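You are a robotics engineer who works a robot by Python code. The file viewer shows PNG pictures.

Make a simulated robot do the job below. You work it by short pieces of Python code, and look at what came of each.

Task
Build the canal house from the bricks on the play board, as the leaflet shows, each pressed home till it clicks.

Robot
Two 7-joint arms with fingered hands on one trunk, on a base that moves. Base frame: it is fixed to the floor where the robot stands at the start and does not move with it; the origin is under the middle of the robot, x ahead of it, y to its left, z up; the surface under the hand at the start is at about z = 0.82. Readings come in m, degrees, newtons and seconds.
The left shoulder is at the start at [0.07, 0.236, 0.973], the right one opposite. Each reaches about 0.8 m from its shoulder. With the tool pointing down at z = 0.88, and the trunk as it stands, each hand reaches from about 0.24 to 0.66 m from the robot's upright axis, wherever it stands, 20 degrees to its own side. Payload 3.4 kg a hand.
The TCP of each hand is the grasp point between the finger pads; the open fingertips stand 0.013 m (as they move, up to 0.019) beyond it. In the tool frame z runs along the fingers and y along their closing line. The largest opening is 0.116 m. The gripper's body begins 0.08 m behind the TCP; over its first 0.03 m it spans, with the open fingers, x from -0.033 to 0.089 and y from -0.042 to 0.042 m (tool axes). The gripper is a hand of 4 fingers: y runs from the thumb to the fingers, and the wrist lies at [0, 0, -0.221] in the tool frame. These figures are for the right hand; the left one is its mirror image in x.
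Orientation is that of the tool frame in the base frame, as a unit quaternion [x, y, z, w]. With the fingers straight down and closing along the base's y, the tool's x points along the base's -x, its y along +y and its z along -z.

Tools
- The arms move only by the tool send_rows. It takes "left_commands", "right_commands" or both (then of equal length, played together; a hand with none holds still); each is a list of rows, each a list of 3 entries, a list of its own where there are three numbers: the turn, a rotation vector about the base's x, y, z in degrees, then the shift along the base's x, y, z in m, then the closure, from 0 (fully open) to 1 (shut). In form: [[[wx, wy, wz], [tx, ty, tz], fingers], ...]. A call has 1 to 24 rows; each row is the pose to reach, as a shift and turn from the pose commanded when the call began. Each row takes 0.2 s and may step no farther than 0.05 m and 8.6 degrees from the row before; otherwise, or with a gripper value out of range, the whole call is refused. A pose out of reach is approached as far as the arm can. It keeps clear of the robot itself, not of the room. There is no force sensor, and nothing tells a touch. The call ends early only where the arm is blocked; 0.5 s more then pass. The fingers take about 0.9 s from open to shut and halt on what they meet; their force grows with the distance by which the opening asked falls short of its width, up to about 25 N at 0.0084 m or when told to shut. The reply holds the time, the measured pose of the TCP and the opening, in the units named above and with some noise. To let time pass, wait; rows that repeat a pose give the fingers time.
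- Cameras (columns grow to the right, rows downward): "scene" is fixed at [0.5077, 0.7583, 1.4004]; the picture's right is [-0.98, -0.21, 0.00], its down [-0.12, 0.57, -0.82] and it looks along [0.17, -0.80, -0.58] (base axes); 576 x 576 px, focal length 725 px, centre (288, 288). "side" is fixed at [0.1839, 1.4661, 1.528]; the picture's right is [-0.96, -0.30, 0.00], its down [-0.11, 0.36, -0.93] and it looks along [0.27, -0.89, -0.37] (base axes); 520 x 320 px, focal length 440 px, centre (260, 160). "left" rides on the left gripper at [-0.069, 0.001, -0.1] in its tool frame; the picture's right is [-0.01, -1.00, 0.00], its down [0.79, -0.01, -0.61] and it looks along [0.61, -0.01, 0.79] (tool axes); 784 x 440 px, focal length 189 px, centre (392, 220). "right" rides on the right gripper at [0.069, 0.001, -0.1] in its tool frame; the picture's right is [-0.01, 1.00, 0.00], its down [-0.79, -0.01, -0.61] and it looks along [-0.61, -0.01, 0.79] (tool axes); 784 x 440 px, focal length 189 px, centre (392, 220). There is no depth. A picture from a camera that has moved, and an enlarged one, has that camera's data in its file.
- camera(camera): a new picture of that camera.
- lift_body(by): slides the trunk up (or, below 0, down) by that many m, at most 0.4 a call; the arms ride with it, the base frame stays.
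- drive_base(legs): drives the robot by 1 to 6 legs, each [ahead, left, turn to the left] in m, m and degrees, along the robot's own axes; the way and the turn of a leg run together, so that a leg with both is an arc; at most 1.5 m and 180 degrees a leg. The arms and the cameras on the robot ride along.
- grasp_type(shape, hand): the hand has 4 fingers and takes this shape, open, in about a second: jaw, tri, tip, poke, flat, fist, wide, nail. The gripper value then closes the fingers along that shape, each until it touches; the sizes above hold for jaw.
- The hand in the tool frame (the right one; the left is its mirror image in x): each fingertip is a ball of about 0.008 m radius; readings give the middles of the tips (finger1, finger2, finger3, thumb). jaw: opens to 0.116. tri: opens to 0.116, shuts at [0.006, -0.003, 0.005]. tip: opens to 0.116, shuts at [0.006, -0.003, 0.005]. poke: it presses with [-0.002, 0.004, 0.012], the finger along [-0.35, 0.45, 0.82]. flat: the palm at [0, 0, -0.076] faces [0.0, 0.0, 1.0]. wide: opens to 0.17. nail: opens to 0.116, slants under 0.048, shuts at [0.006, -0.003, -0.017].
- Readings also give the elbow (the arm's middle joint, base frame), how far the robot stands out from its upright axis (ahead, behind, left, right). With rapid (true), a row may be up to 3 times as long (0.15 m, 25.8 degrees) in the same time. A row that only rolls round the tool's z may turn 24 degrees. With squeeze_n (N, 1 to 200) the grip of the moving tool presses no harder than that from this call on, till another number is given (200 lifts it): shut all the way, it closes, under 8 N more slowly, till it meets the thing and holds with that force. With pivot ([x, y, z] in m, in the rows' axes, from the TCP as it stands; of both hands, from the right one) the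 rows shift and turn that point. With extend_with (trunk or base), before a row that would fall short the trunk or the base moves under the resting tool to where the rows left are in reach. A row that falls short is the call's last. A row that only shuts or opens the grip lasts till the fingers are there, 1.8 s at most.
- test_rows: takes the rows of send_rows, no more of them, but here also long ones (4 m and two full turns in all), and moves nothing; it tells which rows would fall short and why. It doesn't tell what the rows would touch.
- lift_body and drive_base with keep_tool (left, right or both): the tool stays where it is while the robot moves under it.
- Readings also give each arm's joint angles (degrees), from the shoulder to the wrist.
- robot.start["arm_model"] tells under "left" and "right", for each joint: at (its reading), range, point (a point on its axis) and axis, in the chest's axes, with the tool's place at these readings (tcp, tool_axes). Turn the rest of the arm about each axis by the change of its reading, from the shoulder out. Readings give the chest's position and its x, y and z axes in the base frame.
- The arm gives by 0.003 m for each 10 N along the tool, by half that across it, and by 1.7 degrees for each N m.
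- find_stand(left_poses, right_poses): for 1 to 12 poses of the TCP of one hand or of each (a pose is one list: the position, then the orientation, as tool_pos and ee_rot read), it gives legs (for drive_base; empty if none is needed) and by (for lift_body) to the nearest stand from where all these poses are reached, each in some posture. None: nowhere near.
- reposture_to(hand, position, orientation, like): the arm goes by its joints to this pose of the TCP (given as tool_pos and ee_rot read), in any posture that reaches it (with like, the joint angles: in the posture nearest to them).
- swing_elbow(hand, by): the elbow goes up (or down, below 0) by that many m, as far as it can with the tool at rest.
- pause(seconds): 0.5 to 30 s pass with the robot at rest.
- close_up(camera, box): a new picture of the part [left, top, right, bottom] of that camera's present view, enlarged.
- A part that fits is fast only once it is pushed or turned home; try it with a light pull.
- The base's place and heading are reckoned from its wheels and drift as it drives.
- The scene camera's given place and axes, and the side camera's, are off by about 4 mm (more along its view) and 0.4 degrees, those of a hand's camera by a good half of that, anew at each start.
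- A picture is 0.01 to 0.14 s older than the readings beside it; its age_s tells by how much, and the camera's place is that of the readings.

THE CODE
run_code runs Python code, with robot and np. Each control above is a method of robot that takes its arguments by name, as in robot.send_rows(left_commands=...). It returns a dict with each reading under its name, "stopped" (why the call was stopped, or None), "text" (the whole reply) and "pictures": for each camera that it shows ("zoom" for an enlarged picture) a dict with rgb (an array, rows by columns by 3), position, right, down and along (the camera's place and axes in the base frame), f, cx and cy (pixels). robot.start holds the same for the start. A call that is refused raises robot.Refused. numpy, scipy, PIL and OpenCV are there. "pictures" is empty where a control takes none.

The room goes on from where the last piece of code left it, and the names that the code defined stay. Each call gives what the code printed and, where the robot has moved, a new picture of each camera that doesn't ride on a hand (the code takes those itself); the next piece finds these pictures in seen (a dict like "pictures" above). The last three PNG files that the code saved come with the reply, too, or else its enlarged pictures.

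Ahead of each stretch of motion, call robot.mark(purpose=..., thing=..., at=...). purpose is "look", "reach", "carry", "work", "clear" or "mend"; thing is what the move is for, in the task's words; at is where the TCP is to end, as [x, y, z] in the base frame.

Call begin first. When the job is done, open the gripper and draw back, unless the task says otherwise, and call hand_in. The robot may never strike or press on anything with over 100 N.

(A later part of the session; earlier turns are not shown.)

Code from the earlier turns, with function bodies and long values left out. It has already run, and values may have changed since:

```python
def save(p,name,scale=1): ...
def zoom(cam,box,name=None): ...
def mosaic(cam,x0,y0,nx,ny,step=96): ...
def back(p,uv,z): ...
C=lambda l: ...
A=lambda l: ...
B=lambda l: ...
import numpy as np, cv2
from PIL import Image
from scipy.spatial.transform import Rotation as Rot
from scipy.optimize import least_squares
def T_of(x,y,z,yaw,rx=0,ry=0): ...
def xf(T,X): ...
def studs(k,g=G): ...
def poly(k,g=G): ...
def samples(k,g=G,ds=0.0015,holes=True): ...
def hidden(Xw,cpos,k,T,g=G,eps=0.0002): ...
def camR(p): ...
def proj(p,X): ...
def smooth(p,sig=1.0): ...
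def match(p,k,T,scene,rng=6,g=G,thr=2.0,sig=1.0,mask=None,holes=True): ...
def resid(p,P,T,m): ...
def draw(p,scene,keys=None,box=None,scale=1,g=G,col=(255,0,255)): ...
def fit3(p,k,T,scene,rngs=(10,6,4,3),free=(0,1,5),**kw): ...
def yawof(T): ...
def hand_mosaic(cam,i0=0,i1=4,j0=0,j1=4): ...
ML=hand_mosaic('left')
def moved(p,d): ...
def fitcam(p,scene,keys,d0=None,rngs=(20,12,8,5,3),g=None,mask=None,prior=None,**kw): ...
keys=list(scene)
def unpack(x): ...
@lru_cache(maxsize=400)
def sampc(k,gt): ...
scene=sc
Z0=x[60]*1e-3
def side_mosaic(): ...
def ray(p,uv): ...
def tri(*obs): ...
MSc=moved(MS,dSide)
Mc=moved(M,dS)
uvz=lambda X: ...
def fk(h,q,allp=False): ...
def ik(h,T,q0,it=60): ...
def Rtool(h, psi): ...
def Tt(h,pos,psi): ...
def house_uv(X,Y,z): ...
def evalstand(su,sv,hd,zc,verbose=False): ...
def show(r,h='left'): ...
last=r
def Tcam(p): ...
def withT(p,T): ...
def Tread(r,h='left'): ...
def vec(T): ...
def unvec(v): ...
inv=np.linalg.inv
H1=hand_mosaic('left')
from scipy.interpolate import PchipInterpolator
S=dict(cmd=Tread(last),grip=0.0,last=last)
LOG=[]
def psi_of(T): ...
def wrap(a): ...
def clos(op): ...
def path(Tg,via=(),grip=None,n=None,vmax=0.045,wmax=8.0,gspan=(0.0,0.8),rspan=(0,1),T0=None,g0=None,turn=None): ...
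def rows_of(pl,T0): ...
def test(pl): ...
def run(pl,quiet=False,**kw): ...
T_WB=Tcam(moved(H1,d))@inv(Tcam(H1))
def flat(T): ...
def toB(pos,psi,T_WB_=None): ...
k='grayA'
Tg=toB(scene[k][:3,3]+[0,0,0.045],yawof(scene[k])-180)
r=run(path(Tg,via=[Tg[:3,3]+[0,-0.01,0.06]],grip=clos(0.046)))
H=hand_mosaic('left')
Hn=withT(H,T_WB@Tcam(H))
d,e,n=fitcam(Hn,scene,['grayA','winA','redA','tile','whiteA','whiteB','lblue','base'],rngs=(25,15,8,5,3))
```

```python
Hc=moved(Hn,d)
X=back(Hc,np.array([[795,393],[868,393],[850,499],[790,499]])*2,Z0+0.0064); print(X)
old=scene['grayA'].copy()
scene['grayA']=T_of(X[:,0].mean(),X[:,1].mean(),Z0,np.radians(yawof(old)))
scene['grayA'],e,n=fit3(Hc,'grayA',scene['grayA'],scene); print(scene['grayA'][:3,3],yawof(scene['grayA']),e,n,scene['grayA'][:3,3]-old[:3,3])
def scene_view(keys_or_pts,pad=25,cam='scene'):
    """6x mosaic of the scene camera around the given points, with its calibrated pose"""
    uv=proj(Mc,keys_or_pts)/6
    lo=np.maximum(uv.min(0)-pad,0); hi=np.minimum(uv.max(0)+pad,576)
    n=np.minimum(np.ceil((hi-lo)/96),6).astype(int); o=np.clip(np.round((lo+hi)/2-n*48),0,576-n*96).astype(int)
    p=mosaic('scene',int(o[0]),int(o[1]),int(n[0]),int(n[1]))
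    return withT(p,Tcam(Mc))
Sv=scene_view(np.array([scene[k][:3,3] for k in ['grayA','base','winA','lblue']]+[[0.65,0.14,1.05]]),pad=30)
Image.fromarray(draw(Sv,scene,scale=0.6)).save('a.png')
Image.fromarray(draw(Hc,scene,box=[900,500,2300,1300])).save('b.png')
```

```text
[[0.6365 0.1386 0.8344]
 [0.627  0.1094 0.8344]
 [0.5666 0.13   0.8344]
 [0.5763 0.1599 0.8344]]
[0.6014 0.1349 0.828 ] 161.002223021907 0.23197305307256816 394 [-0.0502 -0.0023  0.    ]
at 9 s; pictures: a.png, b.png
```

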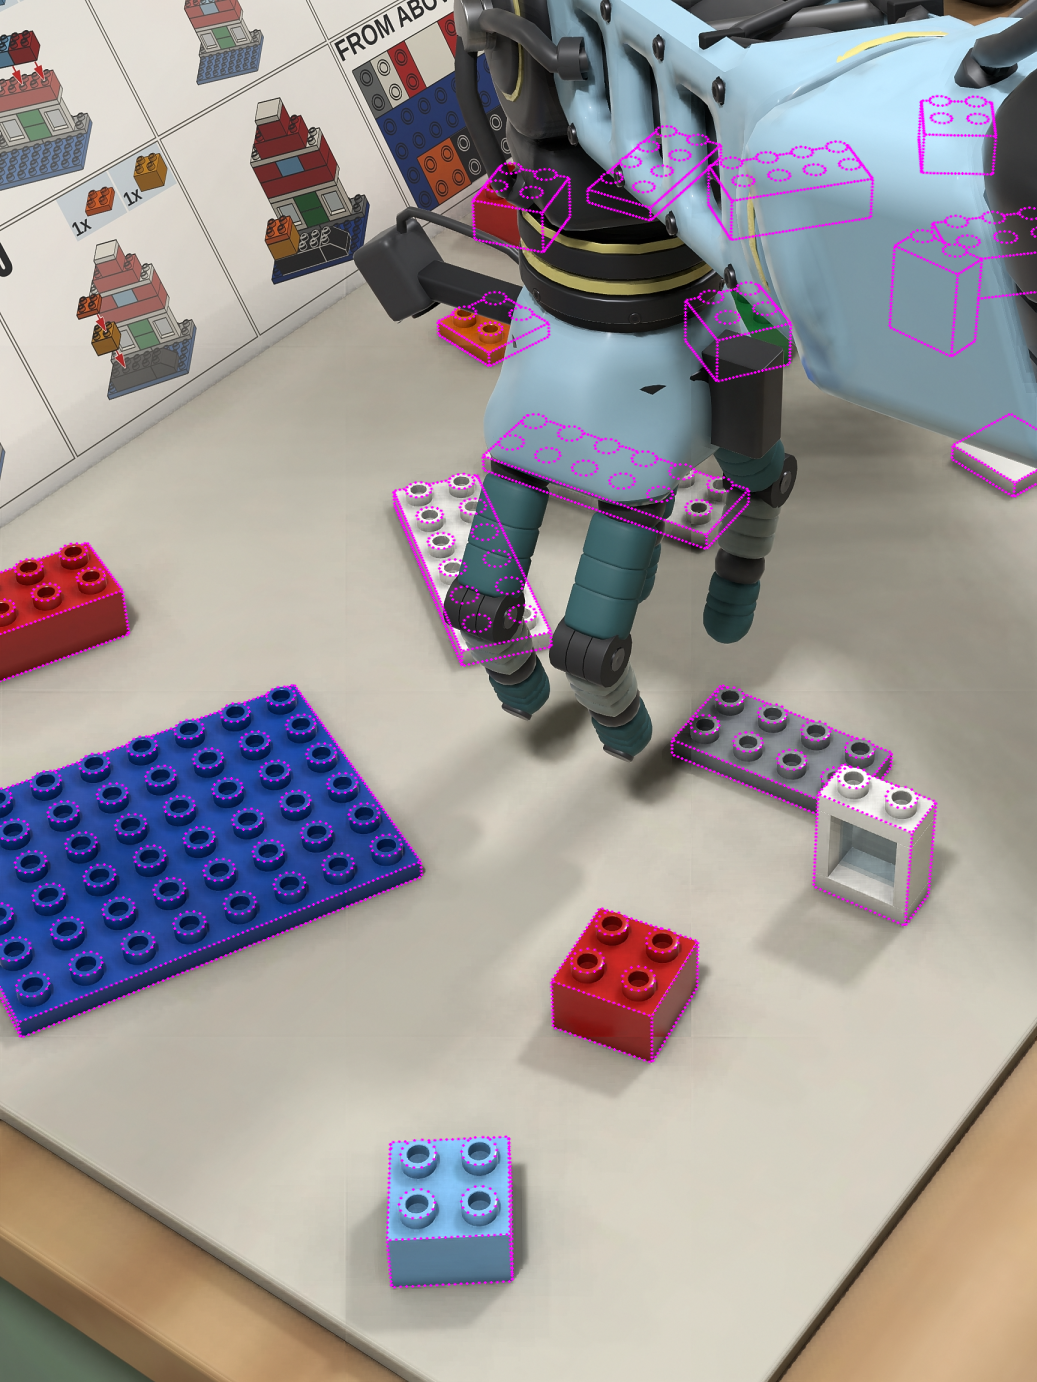

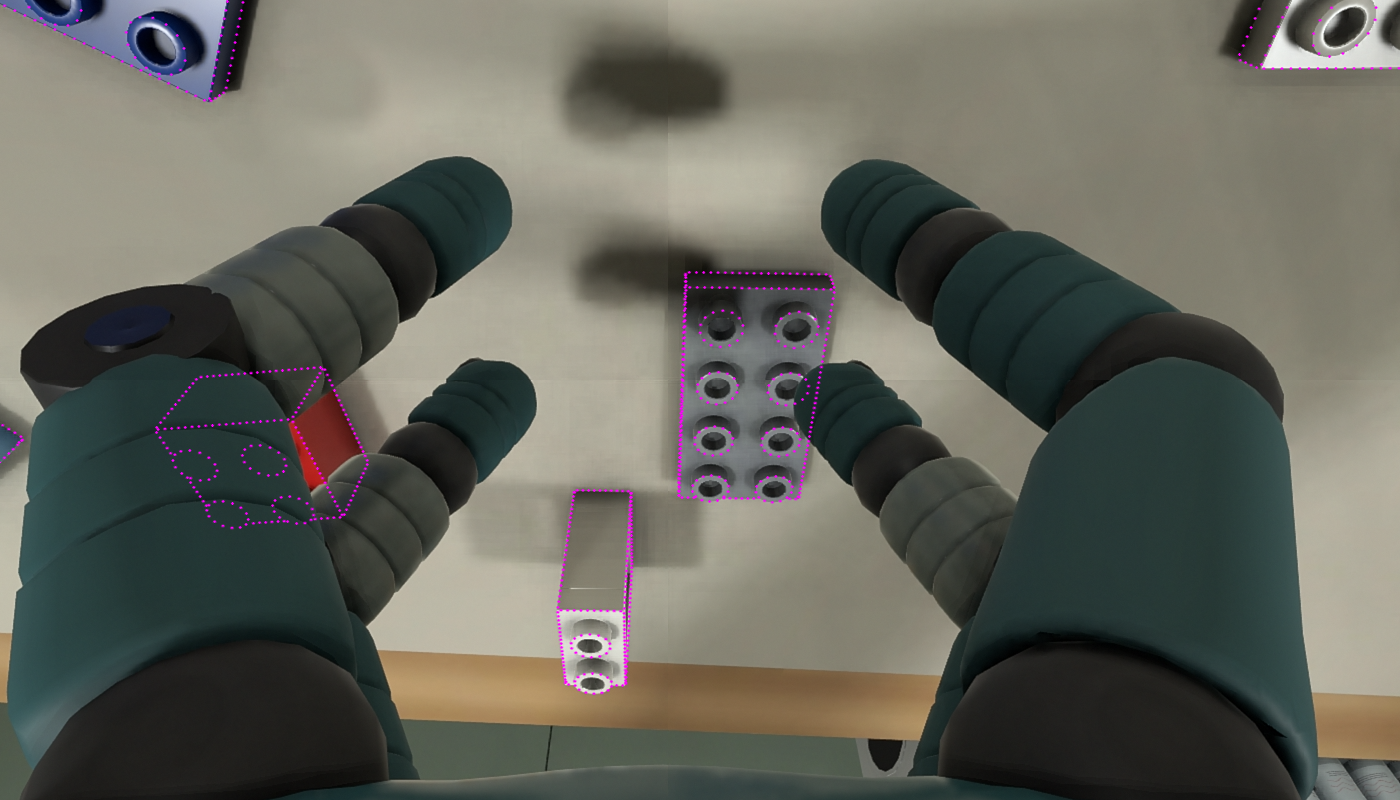

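```python
LOG.append(dict(cmd=S['cmd'].copy(),read=Tread(r),rep=Tcam(H),fit=Tcam(Hc)))
print([vec(inv(l['read'])@l['rep']) for l in LOG])
X_nom=unvec(np.mean([vec(inv(l['read'])@l['rep']) for l in LOG]+[vec(inv(Tread(robot.start))@Tcam(ML))],0)); X_nom[:3,3]=[-0.069,0.001,-0.1003]
def ball_sil(p,c,rad,angs):
    o=np.asarray(p['position']); v=c-o; D=np.linalg.norm(v); v/=D
    e1=camR(p)[:,0]-v*(camR(p)[:,0]@v); e1/=np.linalg.norm(e1); e2=np.cross(v,e1)
    s=rad/D; a=np.radians(angs)
    return proj(p,o+D*(np.sqrt(1-s*s)*v+s*(np.outer(np.cos(a),e1)+np.outer(np.sin(a),e2))))
def edge_at(p,uv,n,rng):
    s=np.arange(-rng,rng+0.01,0.25); Q=uv[:,None]+s[None,:,None]*n[:,None]-0.5
    pr=cv2.remap(smooth(p),Q[...,0].astype(np.float32),Q[...,1].astype(np.float32),cv2.INTER_CUBIC)
    gr=np.linalg.norm(pr[:,4:]-pr[:,:-4],axis=2); return uv+s[2:-2][gr.argmax(1)][:,None]*n
def ball_obs(p,tips,X,rng=16):
    q=withT(p,X); out=[]
    for c in tips:
        angs=np.arange(-60,41,5.) if c[1]>0 else 180-np.arange(-60,41,5.)
        uv=ball_sil(q,c,0.008,angs); n=uv-proj(q,c); n/=np.linalg.norm(n,axis=1)[:,None]
        out.append((c,edge_at(p,uv,n,rng)))
    return out
tips1=np.array([[-0.019,0.031,0.005],[0.019,0.031,0.005],[0.019,-0.031,0.005],[-0.019,-0.031,0.005]])
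tips0=tips1*[1,66/31,1]
obs=[(H,ball_obs(H,tips1,X_nom)),(H1,ball_obs(H1,tips0,X_nom))]
def fb(x):
    X=X_nom.copy(); X[:3,3]+=x[:3]*1e-3; X[:3,:3]=Rot.from_rotvec(np.radians(x[3:6])).as_matrix()@X[:3,:3]; out=[]
    for p,ob in obs:
        q=withT(p,X)
        for c,uv in ob:
            out+=[(np.linalg.norm(np.cross(c-X[:3,3],ray(q,u)[1]))-x[6]*1e-3)*1e3 for u in uv]
    return np.r_[out,x[3:6]*1.0]
s=least_squares(fb,np.r_[np.zeros(6),8.],loss='soft_l1',f_scale=0.2); print(s.x,np.median(abs(s.fun)))
im=H['rgb'].copy()
for c,uv in obs[0][1]:
    for u in uv: cv2.circle(im,(int(u[0]),int(u[1])),2,(255,0,0),-1)
    for u in ball_sil(withT(H,X_nom),c,0.008,np.arange(0,360,10)): cv2.circle(im,(int(u[0]),int(u[1])),2,(255,255,0),-1)
Image.fromarray(im[600:1050,1200:1950]).save('a.png')
X_he=X_nom.copy(); X_he[:3,3]+=s.x[:3]*1e-3; X_he[:3,:3]=Rot.from_rotvec(np.radians(s.x[3:6])).as_matrix()@X_he[:3,:3]
for l in LOG: print('W tool',(l['fit']@inv(X_he))[:3,3],'read',l['read'][:3,3],'cmd',l['cmd'][:3,3],vec(l['fit']@inv(X_he)@inv(l['read']))[3:])
# knuckle
Ttool=Tcam(Hc)@inv(X_he)
for uv,xx in [((617,657),0.028),((787,482),0.028)]:
    o,dd=ray(Sv,np.array(uv)/0.6); o=xf(inv(Ttool),o[None])[0]; dd=Ttool[:3,:3].T@dd; print('knuckle',o+dd*(xx-o[0])/dd[0])
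o,dd=ray(withT(H,X_he),(1030,825)); print('knuckle',o+dd*(-0.028-o[0])/dd[0])
```

```text
[array([ -68.729 ,    0.5516, -100.4036,  -29.0688,   29.322 ,  -86.9998]), array([-69.8247,   0.3064, -98.4217, -29.1619,  29.4455, -87.0354])]
[ 0.5495 -0.8478  0.9089 -0.0464  0.597   0.0598  7.8395] 0.10873036317870545
W tool [ 0.6279 -0.0325  1.1515] read [ 0.6256 -0.0292  1.1499] cmd [ 0.6256 -0.0292  1.1499] [-0.3506 -0.4762 -0.4866]
W tool [0.6507 0.1391 0.8729] read [0.6477 0.1424 0.873 ] cmd [0.6495 0.14   0.8715] [-0.1453 -0.5193 -0.4382]
knuckle [ 0.028   0.052  -0.0435]
knuckle [ 0.028  -0.0495 -0.0421]
knuckle [-0.028   0.051  -0.0395]
at 9 s; pictures: a.png
```

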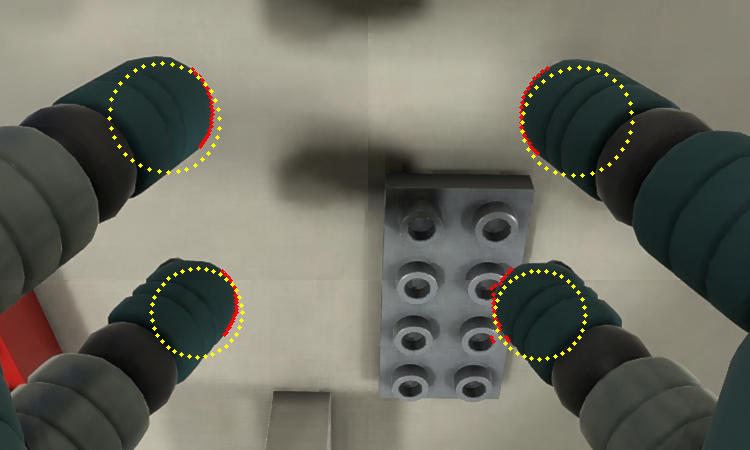

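```python
s=least_squares(lambda x:fb(np.r_[x[:3],0,0.05,0,x[3]]),np.r_[np.zeros(3),8.],loss='soft_l1',f_scale=0.2); print(s.x,np.median(abs(s.fun)))
X_he=X_nom.copy(); X_he[:3,3]+=s.x[:3]*1e-3; X_he[:3,:3]=Rot.from_rotvec(np.radians([0,0.05,0])).as_matrix()@X_he[:3,:3]
for l in LOG: print('W tool',(l['fit']@inv(X_he))[:3,3],'read',l['read'][:3,3],'cmd',l['cmd'][:3,3],vec(l['fit']@inv(X_he)@inv(l['read']))[3:])
S['W']=Tcam(Hc)@inv(X_he)   # tool pose in the world model, by vision
S['WC']=S['W']@inv(S['cmd'])
# check with the scene camera
im=draw(Sv,{},scale=1)
for c in tips1:
    for u in ball_sil(Sv,xf(S['W'],c[None])[0],0.008,np.arange(0,360,10)): cv2.circle(im,(int(u[0]),int(u[1])),1,(255,255,0),-1)
Image.fromarray(im[850:1350,700:1400]).resize((1400,1000),Image.LANCZOS).save('a.png')
```

```text
[ 1.4984 -0.6795  0.2156  7.8129] 0.13954169410056866
W tool [ 0.6279 -0.0325  1.1514] read [ 0.6256 -0.0292  1.1499] cmd [ 0.6256 -0.0292  1.1499] [-0.0065 -0.0485 -0.5461]
W tool [0.6507 0.1391 0.8728] read [0.6477 0.1424 0.873 ] cmd [0.6495 0.14   0.8715] [ 0.0717 -0.0149 -0.4967]
at 9 s; pictures: a.png
```

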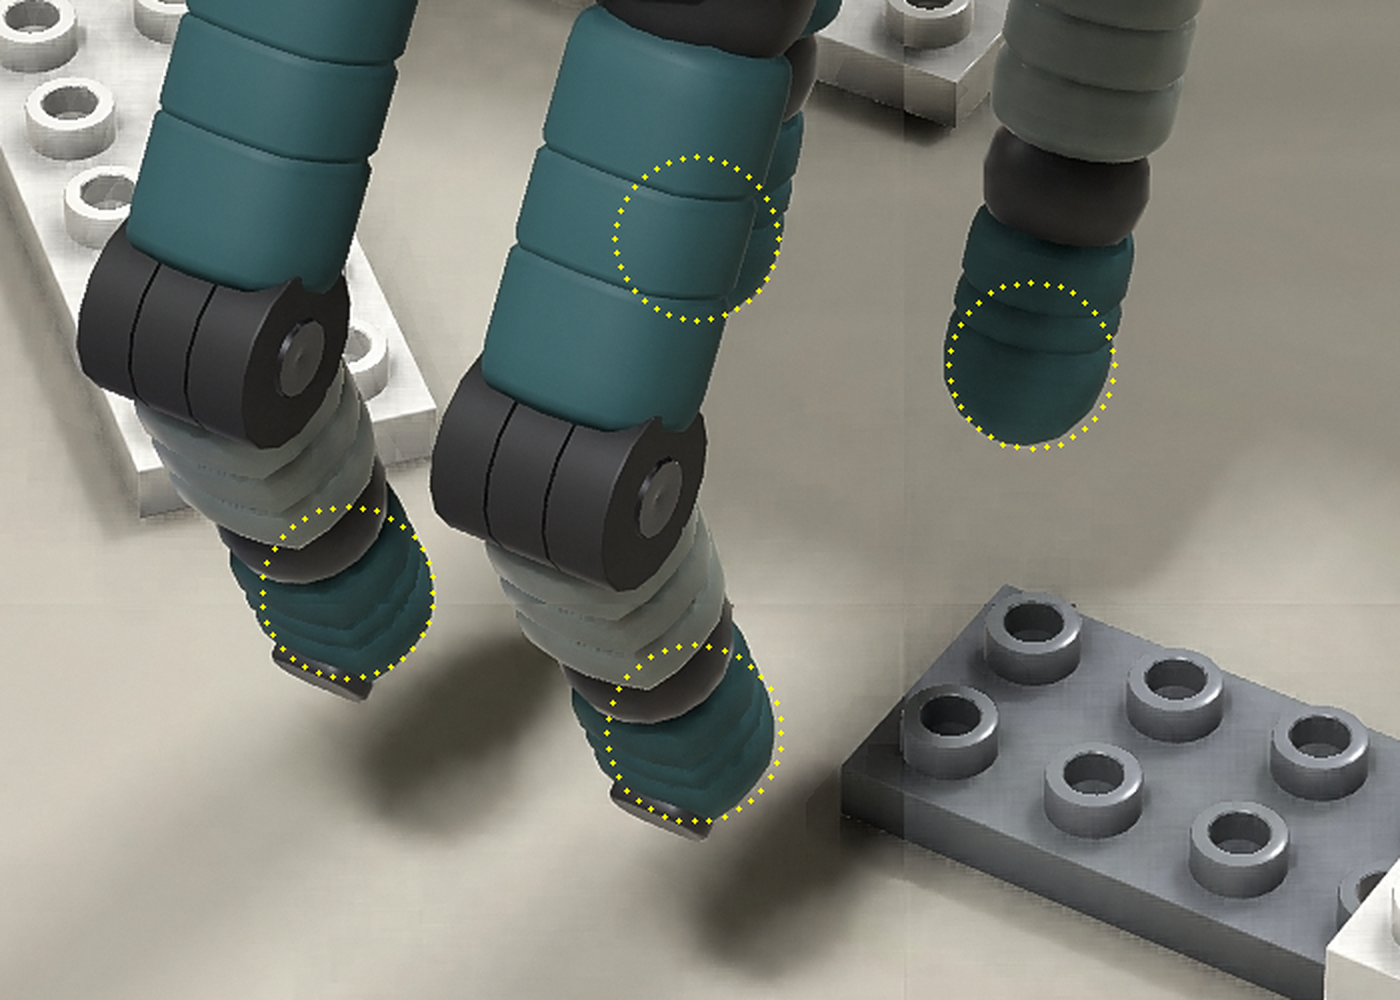

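```python
def Cw(Tw):   # world tool pose -> command pose, by the latest vision fix
    return inv(S['WC'])@Tw
def Pw(p): return xf(inv(S['WC']),np.array(p,float)[None])[0]
def finger_mask(p,Ttool,tips):
    # capsules: tip -> knuckle -> root, projected
    m=np.zeros(p['rgb'].shape[:2],np.uint8)
    for t in tips:
        sg=np.sign(t[1]) if abs(t[1])>1e-4 else 1
        kn=np.array([(t[0]+np.sign(t[0])*0.019)/2,sg*(0.036+0.5*abs(t[1])),-0.042]); rt=np.array([np.sign(t[0])*0.019,sg*0.03,-0.085])
        for a,b,ra,rb in ((np.array(t),kn,0.009,0.0125),(kn,rt,0.0135,0.0135)):
            for s in np.linspace(0,1,9):
                c=xf(Ttool,(a+(b-a)*s)[None])[0]
                uv=ball_sil(p,c,ra+(rb-ra)*s,np.arange(0,360,20.))
                cv2.fillConvexPoly(m,np.round(uv).astype(np.int32),1)
    h,w=m.shape
    return lambda uv,Xw: m[np.clip(uv[:,1].astype(int),0,h-1),np.clip(uv[:,0].astype(int),0,w-1)]>0
def look(ref,rngs=(24,14,8,5,3),held=None):
    """hand picture; fit the camera on the parts in ref; updates the vision fix"""
    p=hand_mosaic('left',0,4,0,3); rep=Tcam(p)
    Tw=S['WC']@S['cmd']; Tr=T_WB@Tread(S['last'])
    if np.linalg.norm(Tw[:3,3]-Tr[:3,3])>0.003: Tw[:3,3]=Tr[:3,3]
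    p=withT(p,Tw@X_he); mk=finger_mask(p,Tw,S['last']['left_fingertips'])
    sc_=dict(scene)
    if held is not None: sc_[held]=Tw@S['hold']
    d,e,n=fitcam(p,sc_,ref,rngs=rngs,mask=mk)
    p=moved(p,d); p['mask']=mk
    S['W']=Tcam(p)@inv(X_he); S['WC']=S['W']@inv(S['cmd']); S['pic']=p
    LOG.append(dict(cmd=S['cmd'].copy(),read=Tread(S['last']),rep=rep,fit=Tcam(p)))
    print('look: shift mm',d[:3].round(2),'deg',np.degrees(d[3:]*1e-3).round(2),'err',round(e,2),n,'W',S['W'][:3,3],round(psi_of(S['W']),2))
    return p
loose=[k for k in keys if k!='base']
k='grayA'
Tw=Tt('left',scene[k][:3,3]+[0,0,0.0142],yawof(scene[k])-180); Tg=Cw(Tw)
robot.mark(purpose='reach',thing='grey 2x4 plate',at=[float(v) for v in Tg[:3,3]])
pl=path(Tg,via=[Tg[:3,3]+[0.003,0,0.02]],vmax=0.025); print(test(pl))
r=run(pl)
p=look([q for q in keys if q!=k])
T2,e,n=fit3(p,k,scene[k],scene,mask=p['mask']); print(vec(inv(S['W'])@T2),e,n,T2[:3,3]-scene[k][:3,3])
Image.fromarray(draw(p,scene,box=[900,400,2300,1300])).save('a.png')
```

```text
every row is in reach
left fingertips at the last pose, as now bent (base frame): [[0.626, 0.16, 0.837], [0.59, 0.172, 0.837], [0.57, 0.113, 0.837], [0.606, 0.101, 0.837]]
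t 10.2 n 4 pos [0.5975, 0.1376, 0.8422] meas-cmd [-2.7  2.3  1.3  0.4  0.   0.2] open 0.0465 q [ 100.  102. -128.  131.   69.  -71.  139.] chestz 1.1983
look: shift mm [-0.97 -0.96  0.56] deg [0.28 0.   0.3 ] err 0.39 1237 W [0.6003 0.1341 0.8428] -18.7
[  -0.7977    0.9602   14.8664 -179.7391   -0.4698   -0.1446] 0.245443043375526 366 [-0.     -0.0001  0.    ]
at 10 s; pictures: scene, side, a.png
```

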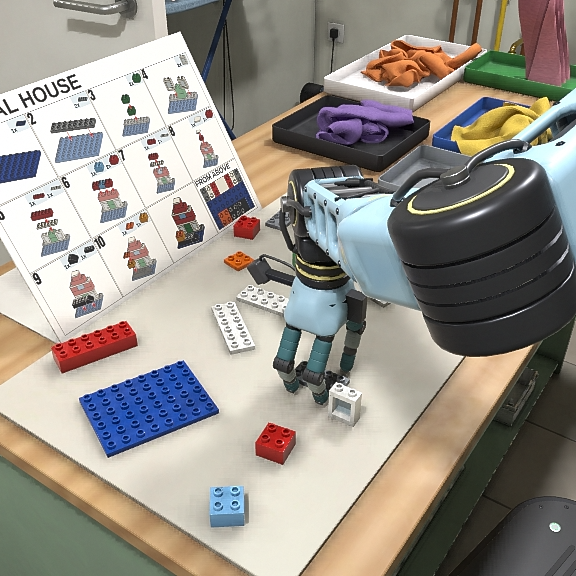

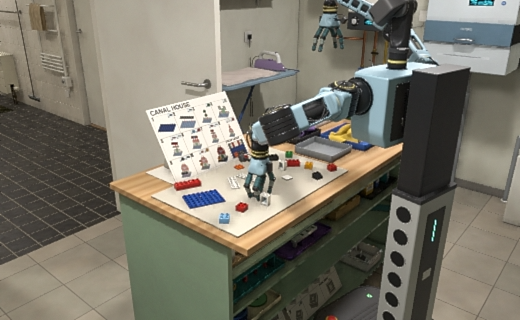

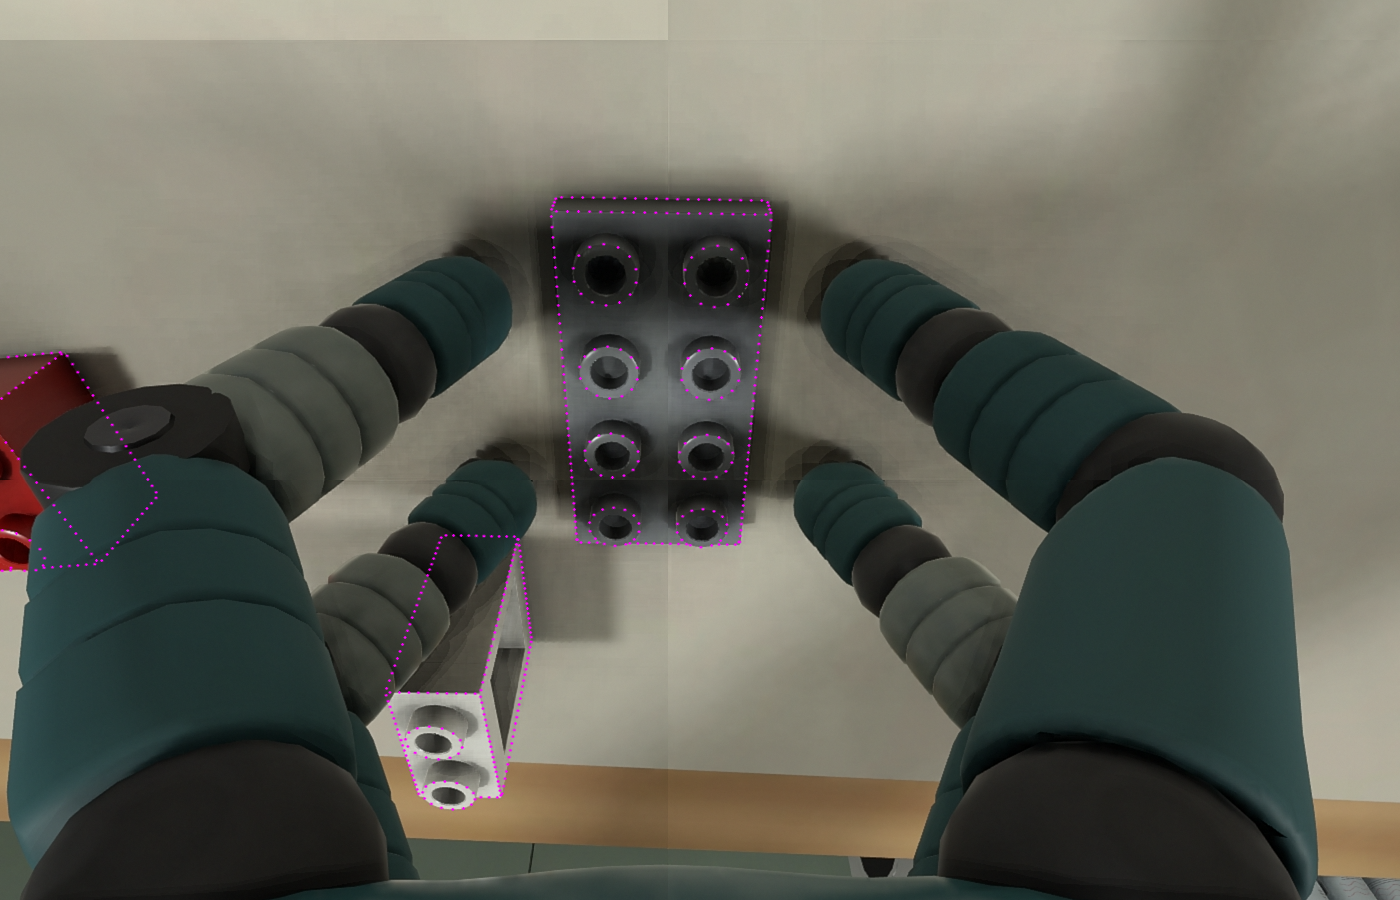

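```python
Tg=Cw(Tt('left',scene[k][:3,3]+[0,0,0.0144],yawof(scene[k])-180))
r=run([(Tg,clos(0.036)),(Tg,1.0)],squeeze_n=10); print(r['left_fingertips'])
p=look([q for q in keys if q!=k],rngs=(10,6,4,3))
T2,e,n=fit3(p,k,scene[k],scene,mask=p['mask'],free=(0,1,2,3,4,5)); print(vec(inv(S['W'])@T2),e,n,T2[:3,3]-scene[k][:3,3])
scene[k]=T2; S['hold']=inv(S['W'])@T2
Image.fromarray(draw(p,scene,box=[900,400,2300,1300])).save('a.png')
```

```text
t 11.7 n 2 pos [0.5974, 0.1365, 0.8452] meas-cmd [-3.9  0.4  4.8  0.2 -0.1  0.1] open 0.0102 q [ 100.  102. -128.  131.   70.  -71.  138.] chestz 1.1986
[[-0.0189, 0.0156, 0.005], [0.0194, 0.015, 0.0048], [0.019, -0.0134, 0.0052], [-0.0183, -0.0137, 0.0053]]
look: shift mm [ 0.85 -0.46 -0.42] deg [-0.08 -0.01 -0.11] err 0.52 959 W [0.6004 0.1337 0.8463] -19.11
[  0.029    0.9976  18.0419 179.7187  -0.8858  -0.5392] 0.24920725238808195 215 [-0.0007 -0.0003  0.0002]
at 12 s; pictures: scene, side, a.png
```

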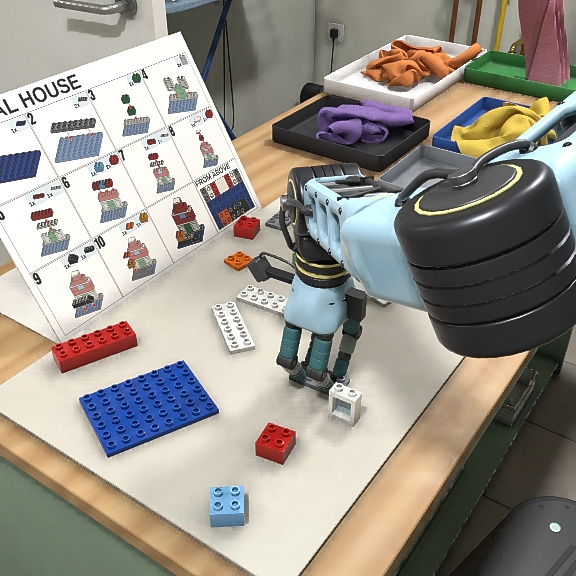

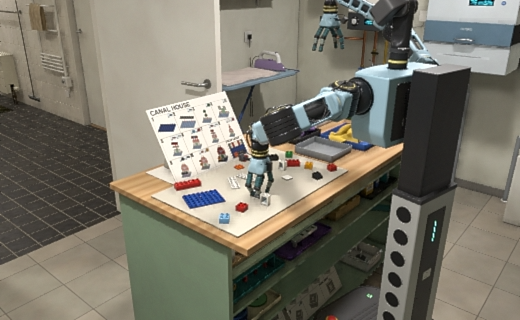

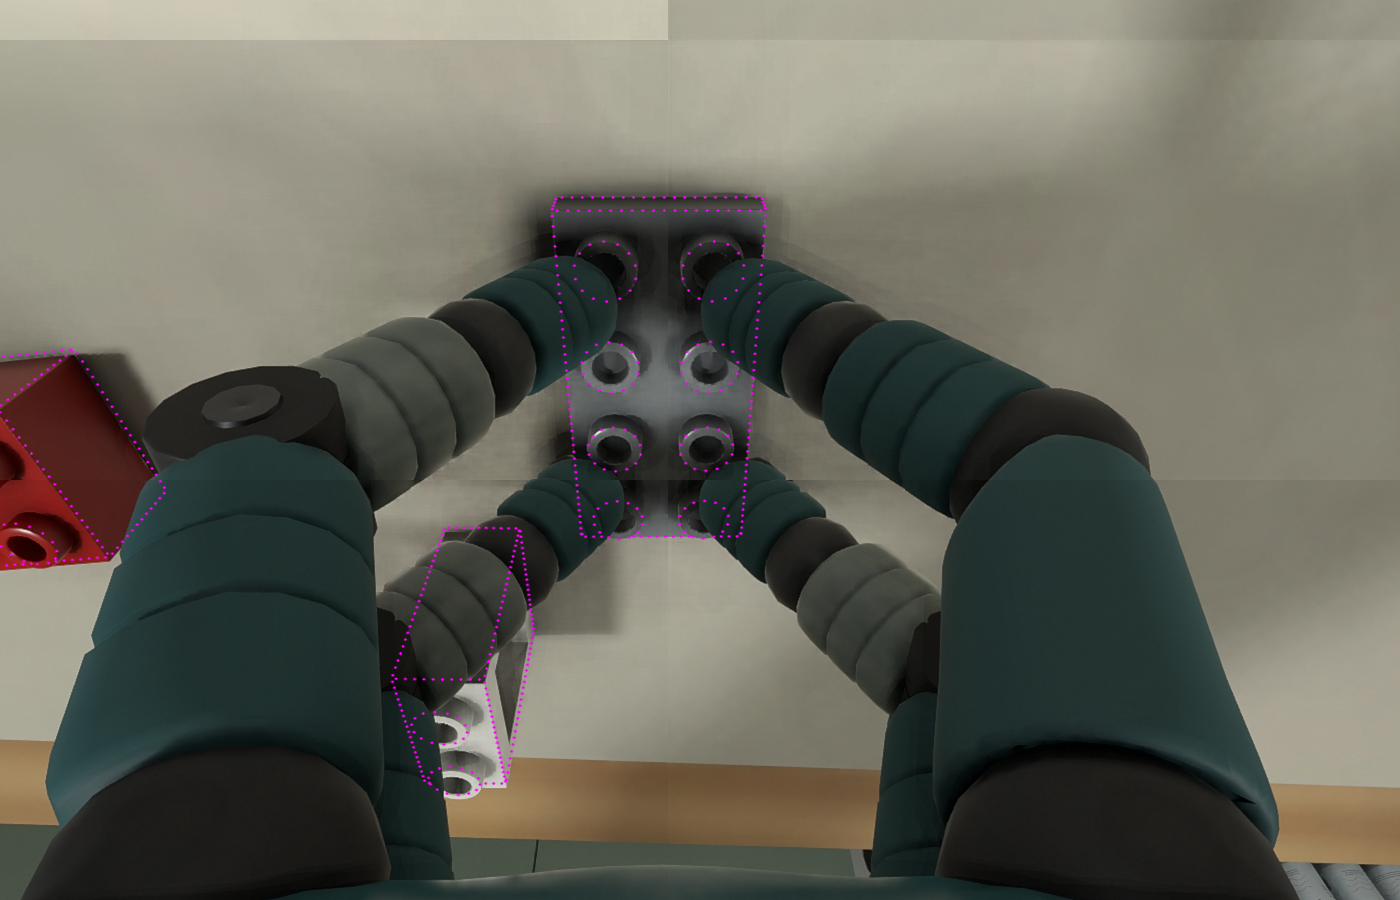

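```python
Sv=scene_view(np.array([scene[k][:3,3]]),pad=40)
im=draw(Sv,scene,keys=[k])
for c in r['left_fingertips']:
    for u in ball_sil(Sv,xf(S['W'],np.array([c]))[0],0.008,np.arange(0,360,10)): cv2.circle(im,(int(u[0]),int(u[1])),1,(255,255,0),-1)
Image.fromarray(np.hstack([Sv['rgb'],im])[100:450]).resize((1152*3//2,350*3//2),Image.LANCZOS).save('a.png')
zoom('left',[327,140,457,240],'b.png')
uv=proj(MSc,scene[k][:3,3])[0]/4
zoom('side',[uv[0]-43,uv[1]-35,uv[0]+43,uv[1]+18],'c.png');
```

```text
at 12 s; pictures: a.png, b.png, c.png
```

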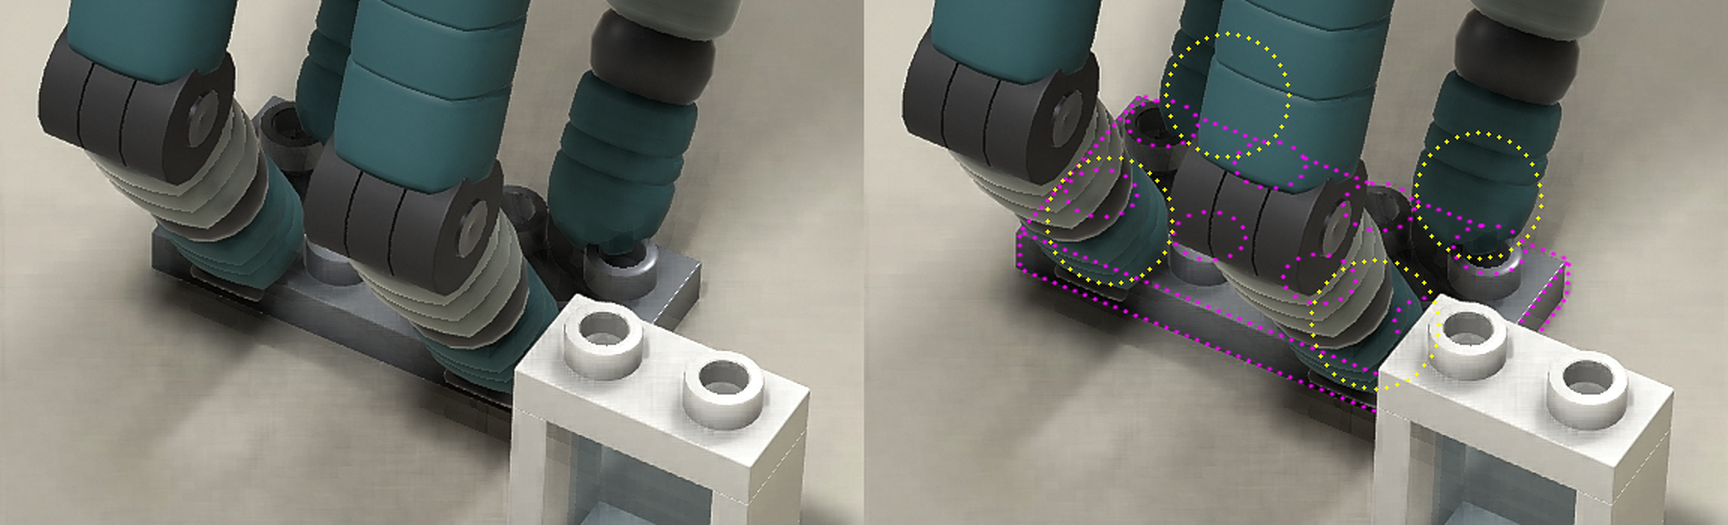

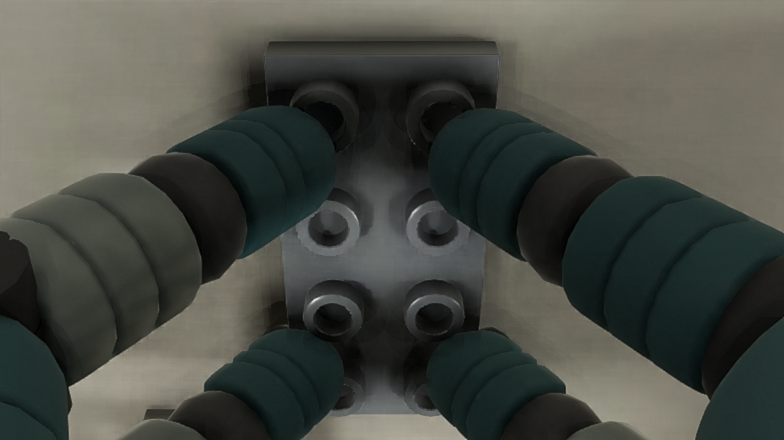

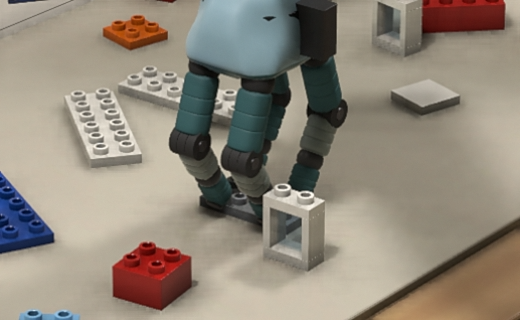

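```python
S['WC']=(LOG[-2]['fit']@inv(X_he))@inv(LOG[-2]['cmd'])
scene[k]=T_of(*scene[k][:2,3],Z0,np.radians(yawof(scene[k])))
T0=S['cmd'].copy(); Tg=T0.copy(); Tg[2,3]-=0.0022
robot.mark(purpose='mend',thing='grey 2x4 plate',at=[float(v) for v in Tg[:3,3]])
r=run([(T0,clos(0.040)),(Tg,clos(0.040))]); print(r['left_fingertips'])
p=look([q for q in keys if q!=k],rngs=(14,8,4,3))
T2,e,n=fit3(p,k,scene[k],scene,mask=p['mask']); print(vec(inv(S['W'])@T2),e,n,T2[:3,3]-scene[k][:3,3]); scene[k]=T2
```

```text
t 13.0 n 2 pos [0.5972, 0.1374, 0.8417] meas-cmd [-4.1  1.3  3.5  0.2  0.   0.1] open 0.0402 q [ 100.  102. -128.  130.   69.  -70.  138.] chestz 1.1982
[[-0.0185, 0.0286, 0.0042], [0.0195, 0.0284, 0.0036], [0.02, -0.0283, 0.0051], [-0.0185, -0.0283, 0.0052]]
look: shift mm [ 0.47 -0.47 -0.35] deg [0.13 0.06 0.12] err 0.68 772 W [0.5996 0.1347 0.843 ] -18.88
[  -1.3584    0.0798   15.0057 -179.8965    0.5805   -0.1478] 0.7162626056902033 329 [ 0.0002 -0.0002  0.    ]
at 13 s; pictures: scene, side, 193_zoom.png, 194_zoom.png, 195_zoom.png
```

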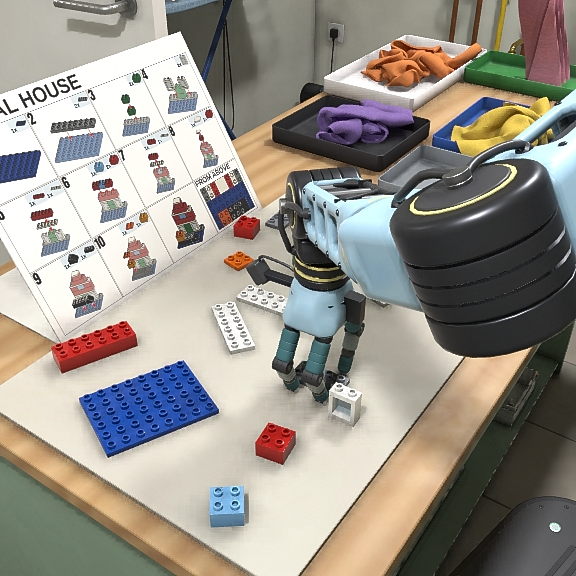

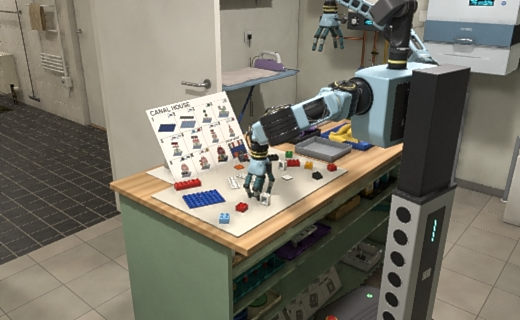

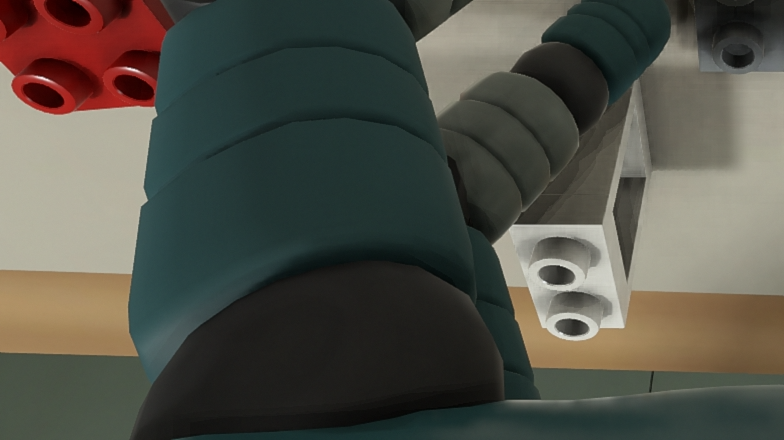

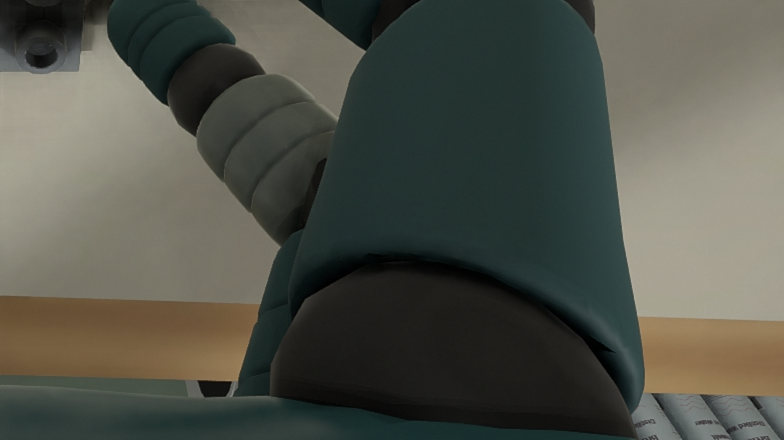

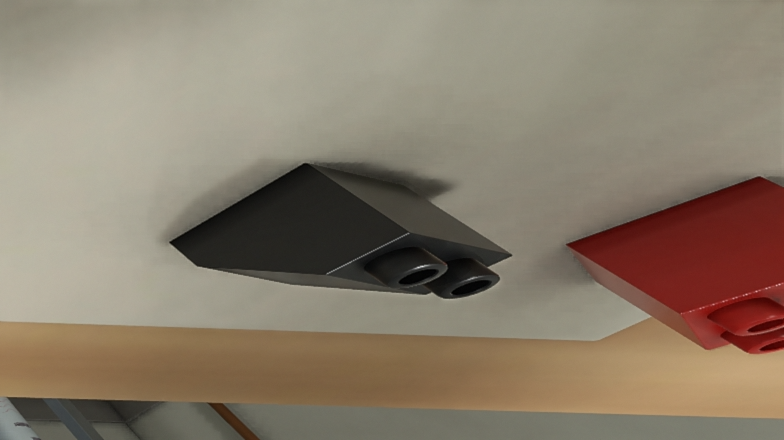

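```python
blank=Image.new('RGB',(8,8))
Tg=S['cmd'].copy(); Tg[2,3]+=0.0016
r=run([(Tg,clos(0.035)),(Tg,clos(0.031)),(Tg,clos(0.027)),(Tg,clos(0.027))],squeeze_n=5); print(r['left_fingertips'])
p=look([q for q in keys if q!=k],rngs=(10,6,4,3))
T2,e,n=fit3(p,k,scene[k],scene,mask=p['mask']); print(vec(inv(S['W'])@T2),e,n,T2[:3,3]-scene[k][:3,3]); scene[k]=T2
Image.fromarray(draw(p,scene,box=[1200,500,1950,1050])).save('a.png')
```

```text
t 15.0 n 4 pos [0.5969, 0.136, 0.843] meas-cmd [-4.4 -0.1  3.2  0.3 -0.   0.1] open 0.025 q [ 100.  102. -128.  130.   69.  -70.  138.] chestz 1.2001
[[-0.0189, 0.0184, 0.0045], [0.0192, 0.019, 0.0045], [0.0185, -0.0191, 0.0045], [-0.0179, -0.0201, 0.0051]]
look: shift mm [ 0.28 -0.24  0.03] deg [-0.15 -0.08 -0.1 ] err 0.62 845 W [0.6001 0.1343 0.8445] -18.98
[  0.1977   0.2276  16.4856 179.9843  -0.3505  -0.0509] 0.33689020938131986 296 [-0.0009  0.0002  0.    ]
at 15 s; pictures: scene, side, a.png
```

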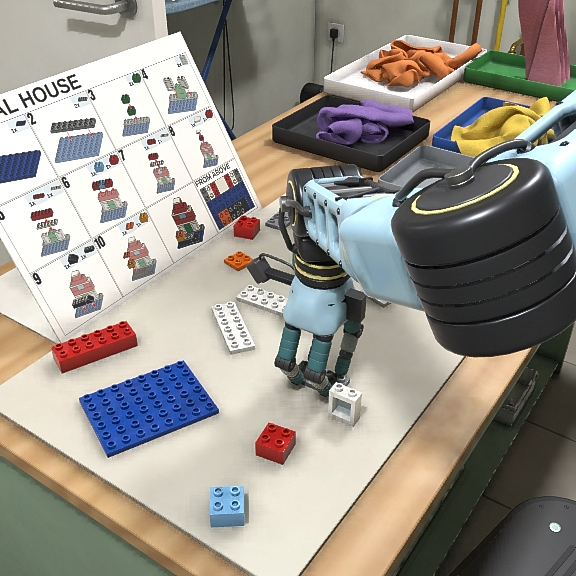

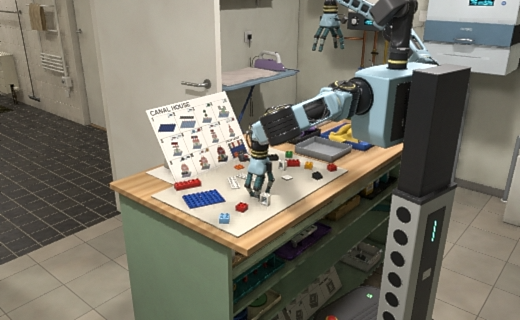

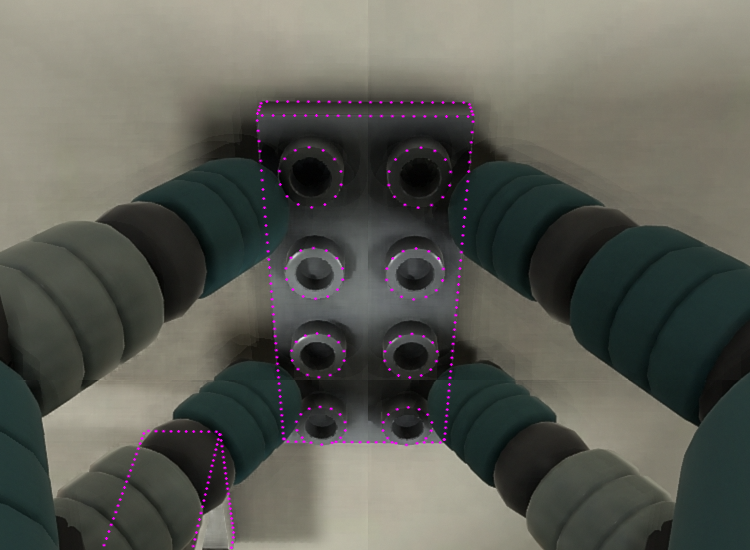

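```python
S['WC']=(LOG[2]['fit']@inv(X_he))@inv(LOG[2]['cmd'])
T0=S['cmd'].copy(); Tg=T0.copy(); Tg[2,3]+=0.02
robot.mark(purpose='mend',thing='grey 2x4 plate',at=[float(v) for v in Tg[:3,3]])
T1=T0.copy(); T1[2,3]+=0.004
r=run([(T1,clos(0.042)),(Tg,clos(0.055))])
r=robot.grasp_type(shape='nail',hand='left'); S['last']=r; S['grip']=0.0; print(r['text'])
r=run([(Tg,clos(0.042))]); print(r['left_fingertips'])
p=look([q for q in keys if q!=k],rngs=(14,8,4,3))
T2,e,n=fit3(p,k,scene[k],scene,mask=p['mask']); print(vec(inv(S['W'])@T2),e,n,T2[:3,3]-scene[k][:3,3]); scene[k]=T2
Image.fromarray(draw(p,scene,box=[800,300,2400,1320])).save('a.png')
Sv=scene_view(np.array([scene[k][:3,3]+[0,0,0.05]]),pad=40); Image.fromarray(Sv['rgb']).save('b.png')
```

```text
t 16.0 n 2 pos [0.5992, 0.1372, 0.8612] meas-cmd [-2.1  1.1  1.4  0.2  0.   0.1] open 0.0545 q [ 101.  104. -125.  132.   71.  -74.  137.] chestz 1.1997
time: 16.9
left_tool_pos: [0.5994, 0.1378, 0.8612]
left_ee_rot: [0.162, 0.987, -0.002, 0.0]
left_opening: 0.1136
left_shape: nail
left_fingertips: [[-0.0189, 0.0642, 0.0051], [0.0181, 0.0649, 0.0051], [0.019, -0.0651, 0.0046], [-0.0175, -0.0651, 0.0043]]
left_joint angles: [100.9, 103.9, -124.5, 132.3, 71.4, -74.0, 136.8]
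left_elbow: [0.4528, 0.3929, 1.1752]
right_tool_pos: [0.4809, -0.4347, 1.2775]
right_ee_rot: [0.29, 0.957, 0.0, -0.002]
right_opening: 0.1159
right_shape: jaw
right_fingertips: [[0.0191, 0.0662, 0.0048], [-0.0191, 0.0656, 0.0046], [-0.0194, -0.0656, 0.0059], [0.019, -0.0661, 0.0046]]
right_joint angles: [128.4, 21.1, -98.3, 55.2, -62.9, 114.9, 127.5]
right_elbow: [0.2054, -0.4241, 1.3634]
trunk travel left (down, up): [-0.703, 0.237]
robot x, y, heading: [0.1457, -0.0155, -33.8]
stands out: [0.563, 0.263, 0.577, 0.376]
chest position: [0.1473, -0.0144, 1.1997]
chest axes: [[0.8317, -0.5553, -0.0021], [0.5553, 0.8317, -0.001], [0.0023, -0.0003, 1.0]]
t 18.8 n 1 pos [0.5994, 0.1378, 0.8611] meas-cmd [-1.9  1.7  1.3  0.2  0.   0.1] open 0.0416 q [ 101.  104. -125.  132.   71.  -74.  137.] chestz 1.1997
[[-0.0184, 0.0252, -0.0152], [0.0187, 0.0259, -0.015], [0.0197, -0.0259, -0.0153], [-0.0195, -0.0249, -0.0162]]
look: shift mm [ 1.04 -0.43  0.58] deg [-0.25 -0.02 -0.2 ] err 0.37 1386 W [0.6025 0.1341 0.8622] -19.19
[  1.3096  -0.2249  34.2585 179.7683  -0.4179  -0.1584] 0.25260167239435033 365 [ 0.0012 -0.0004  0.    ]
at 19 s; pictures: scene, side, a.png, b.png
```

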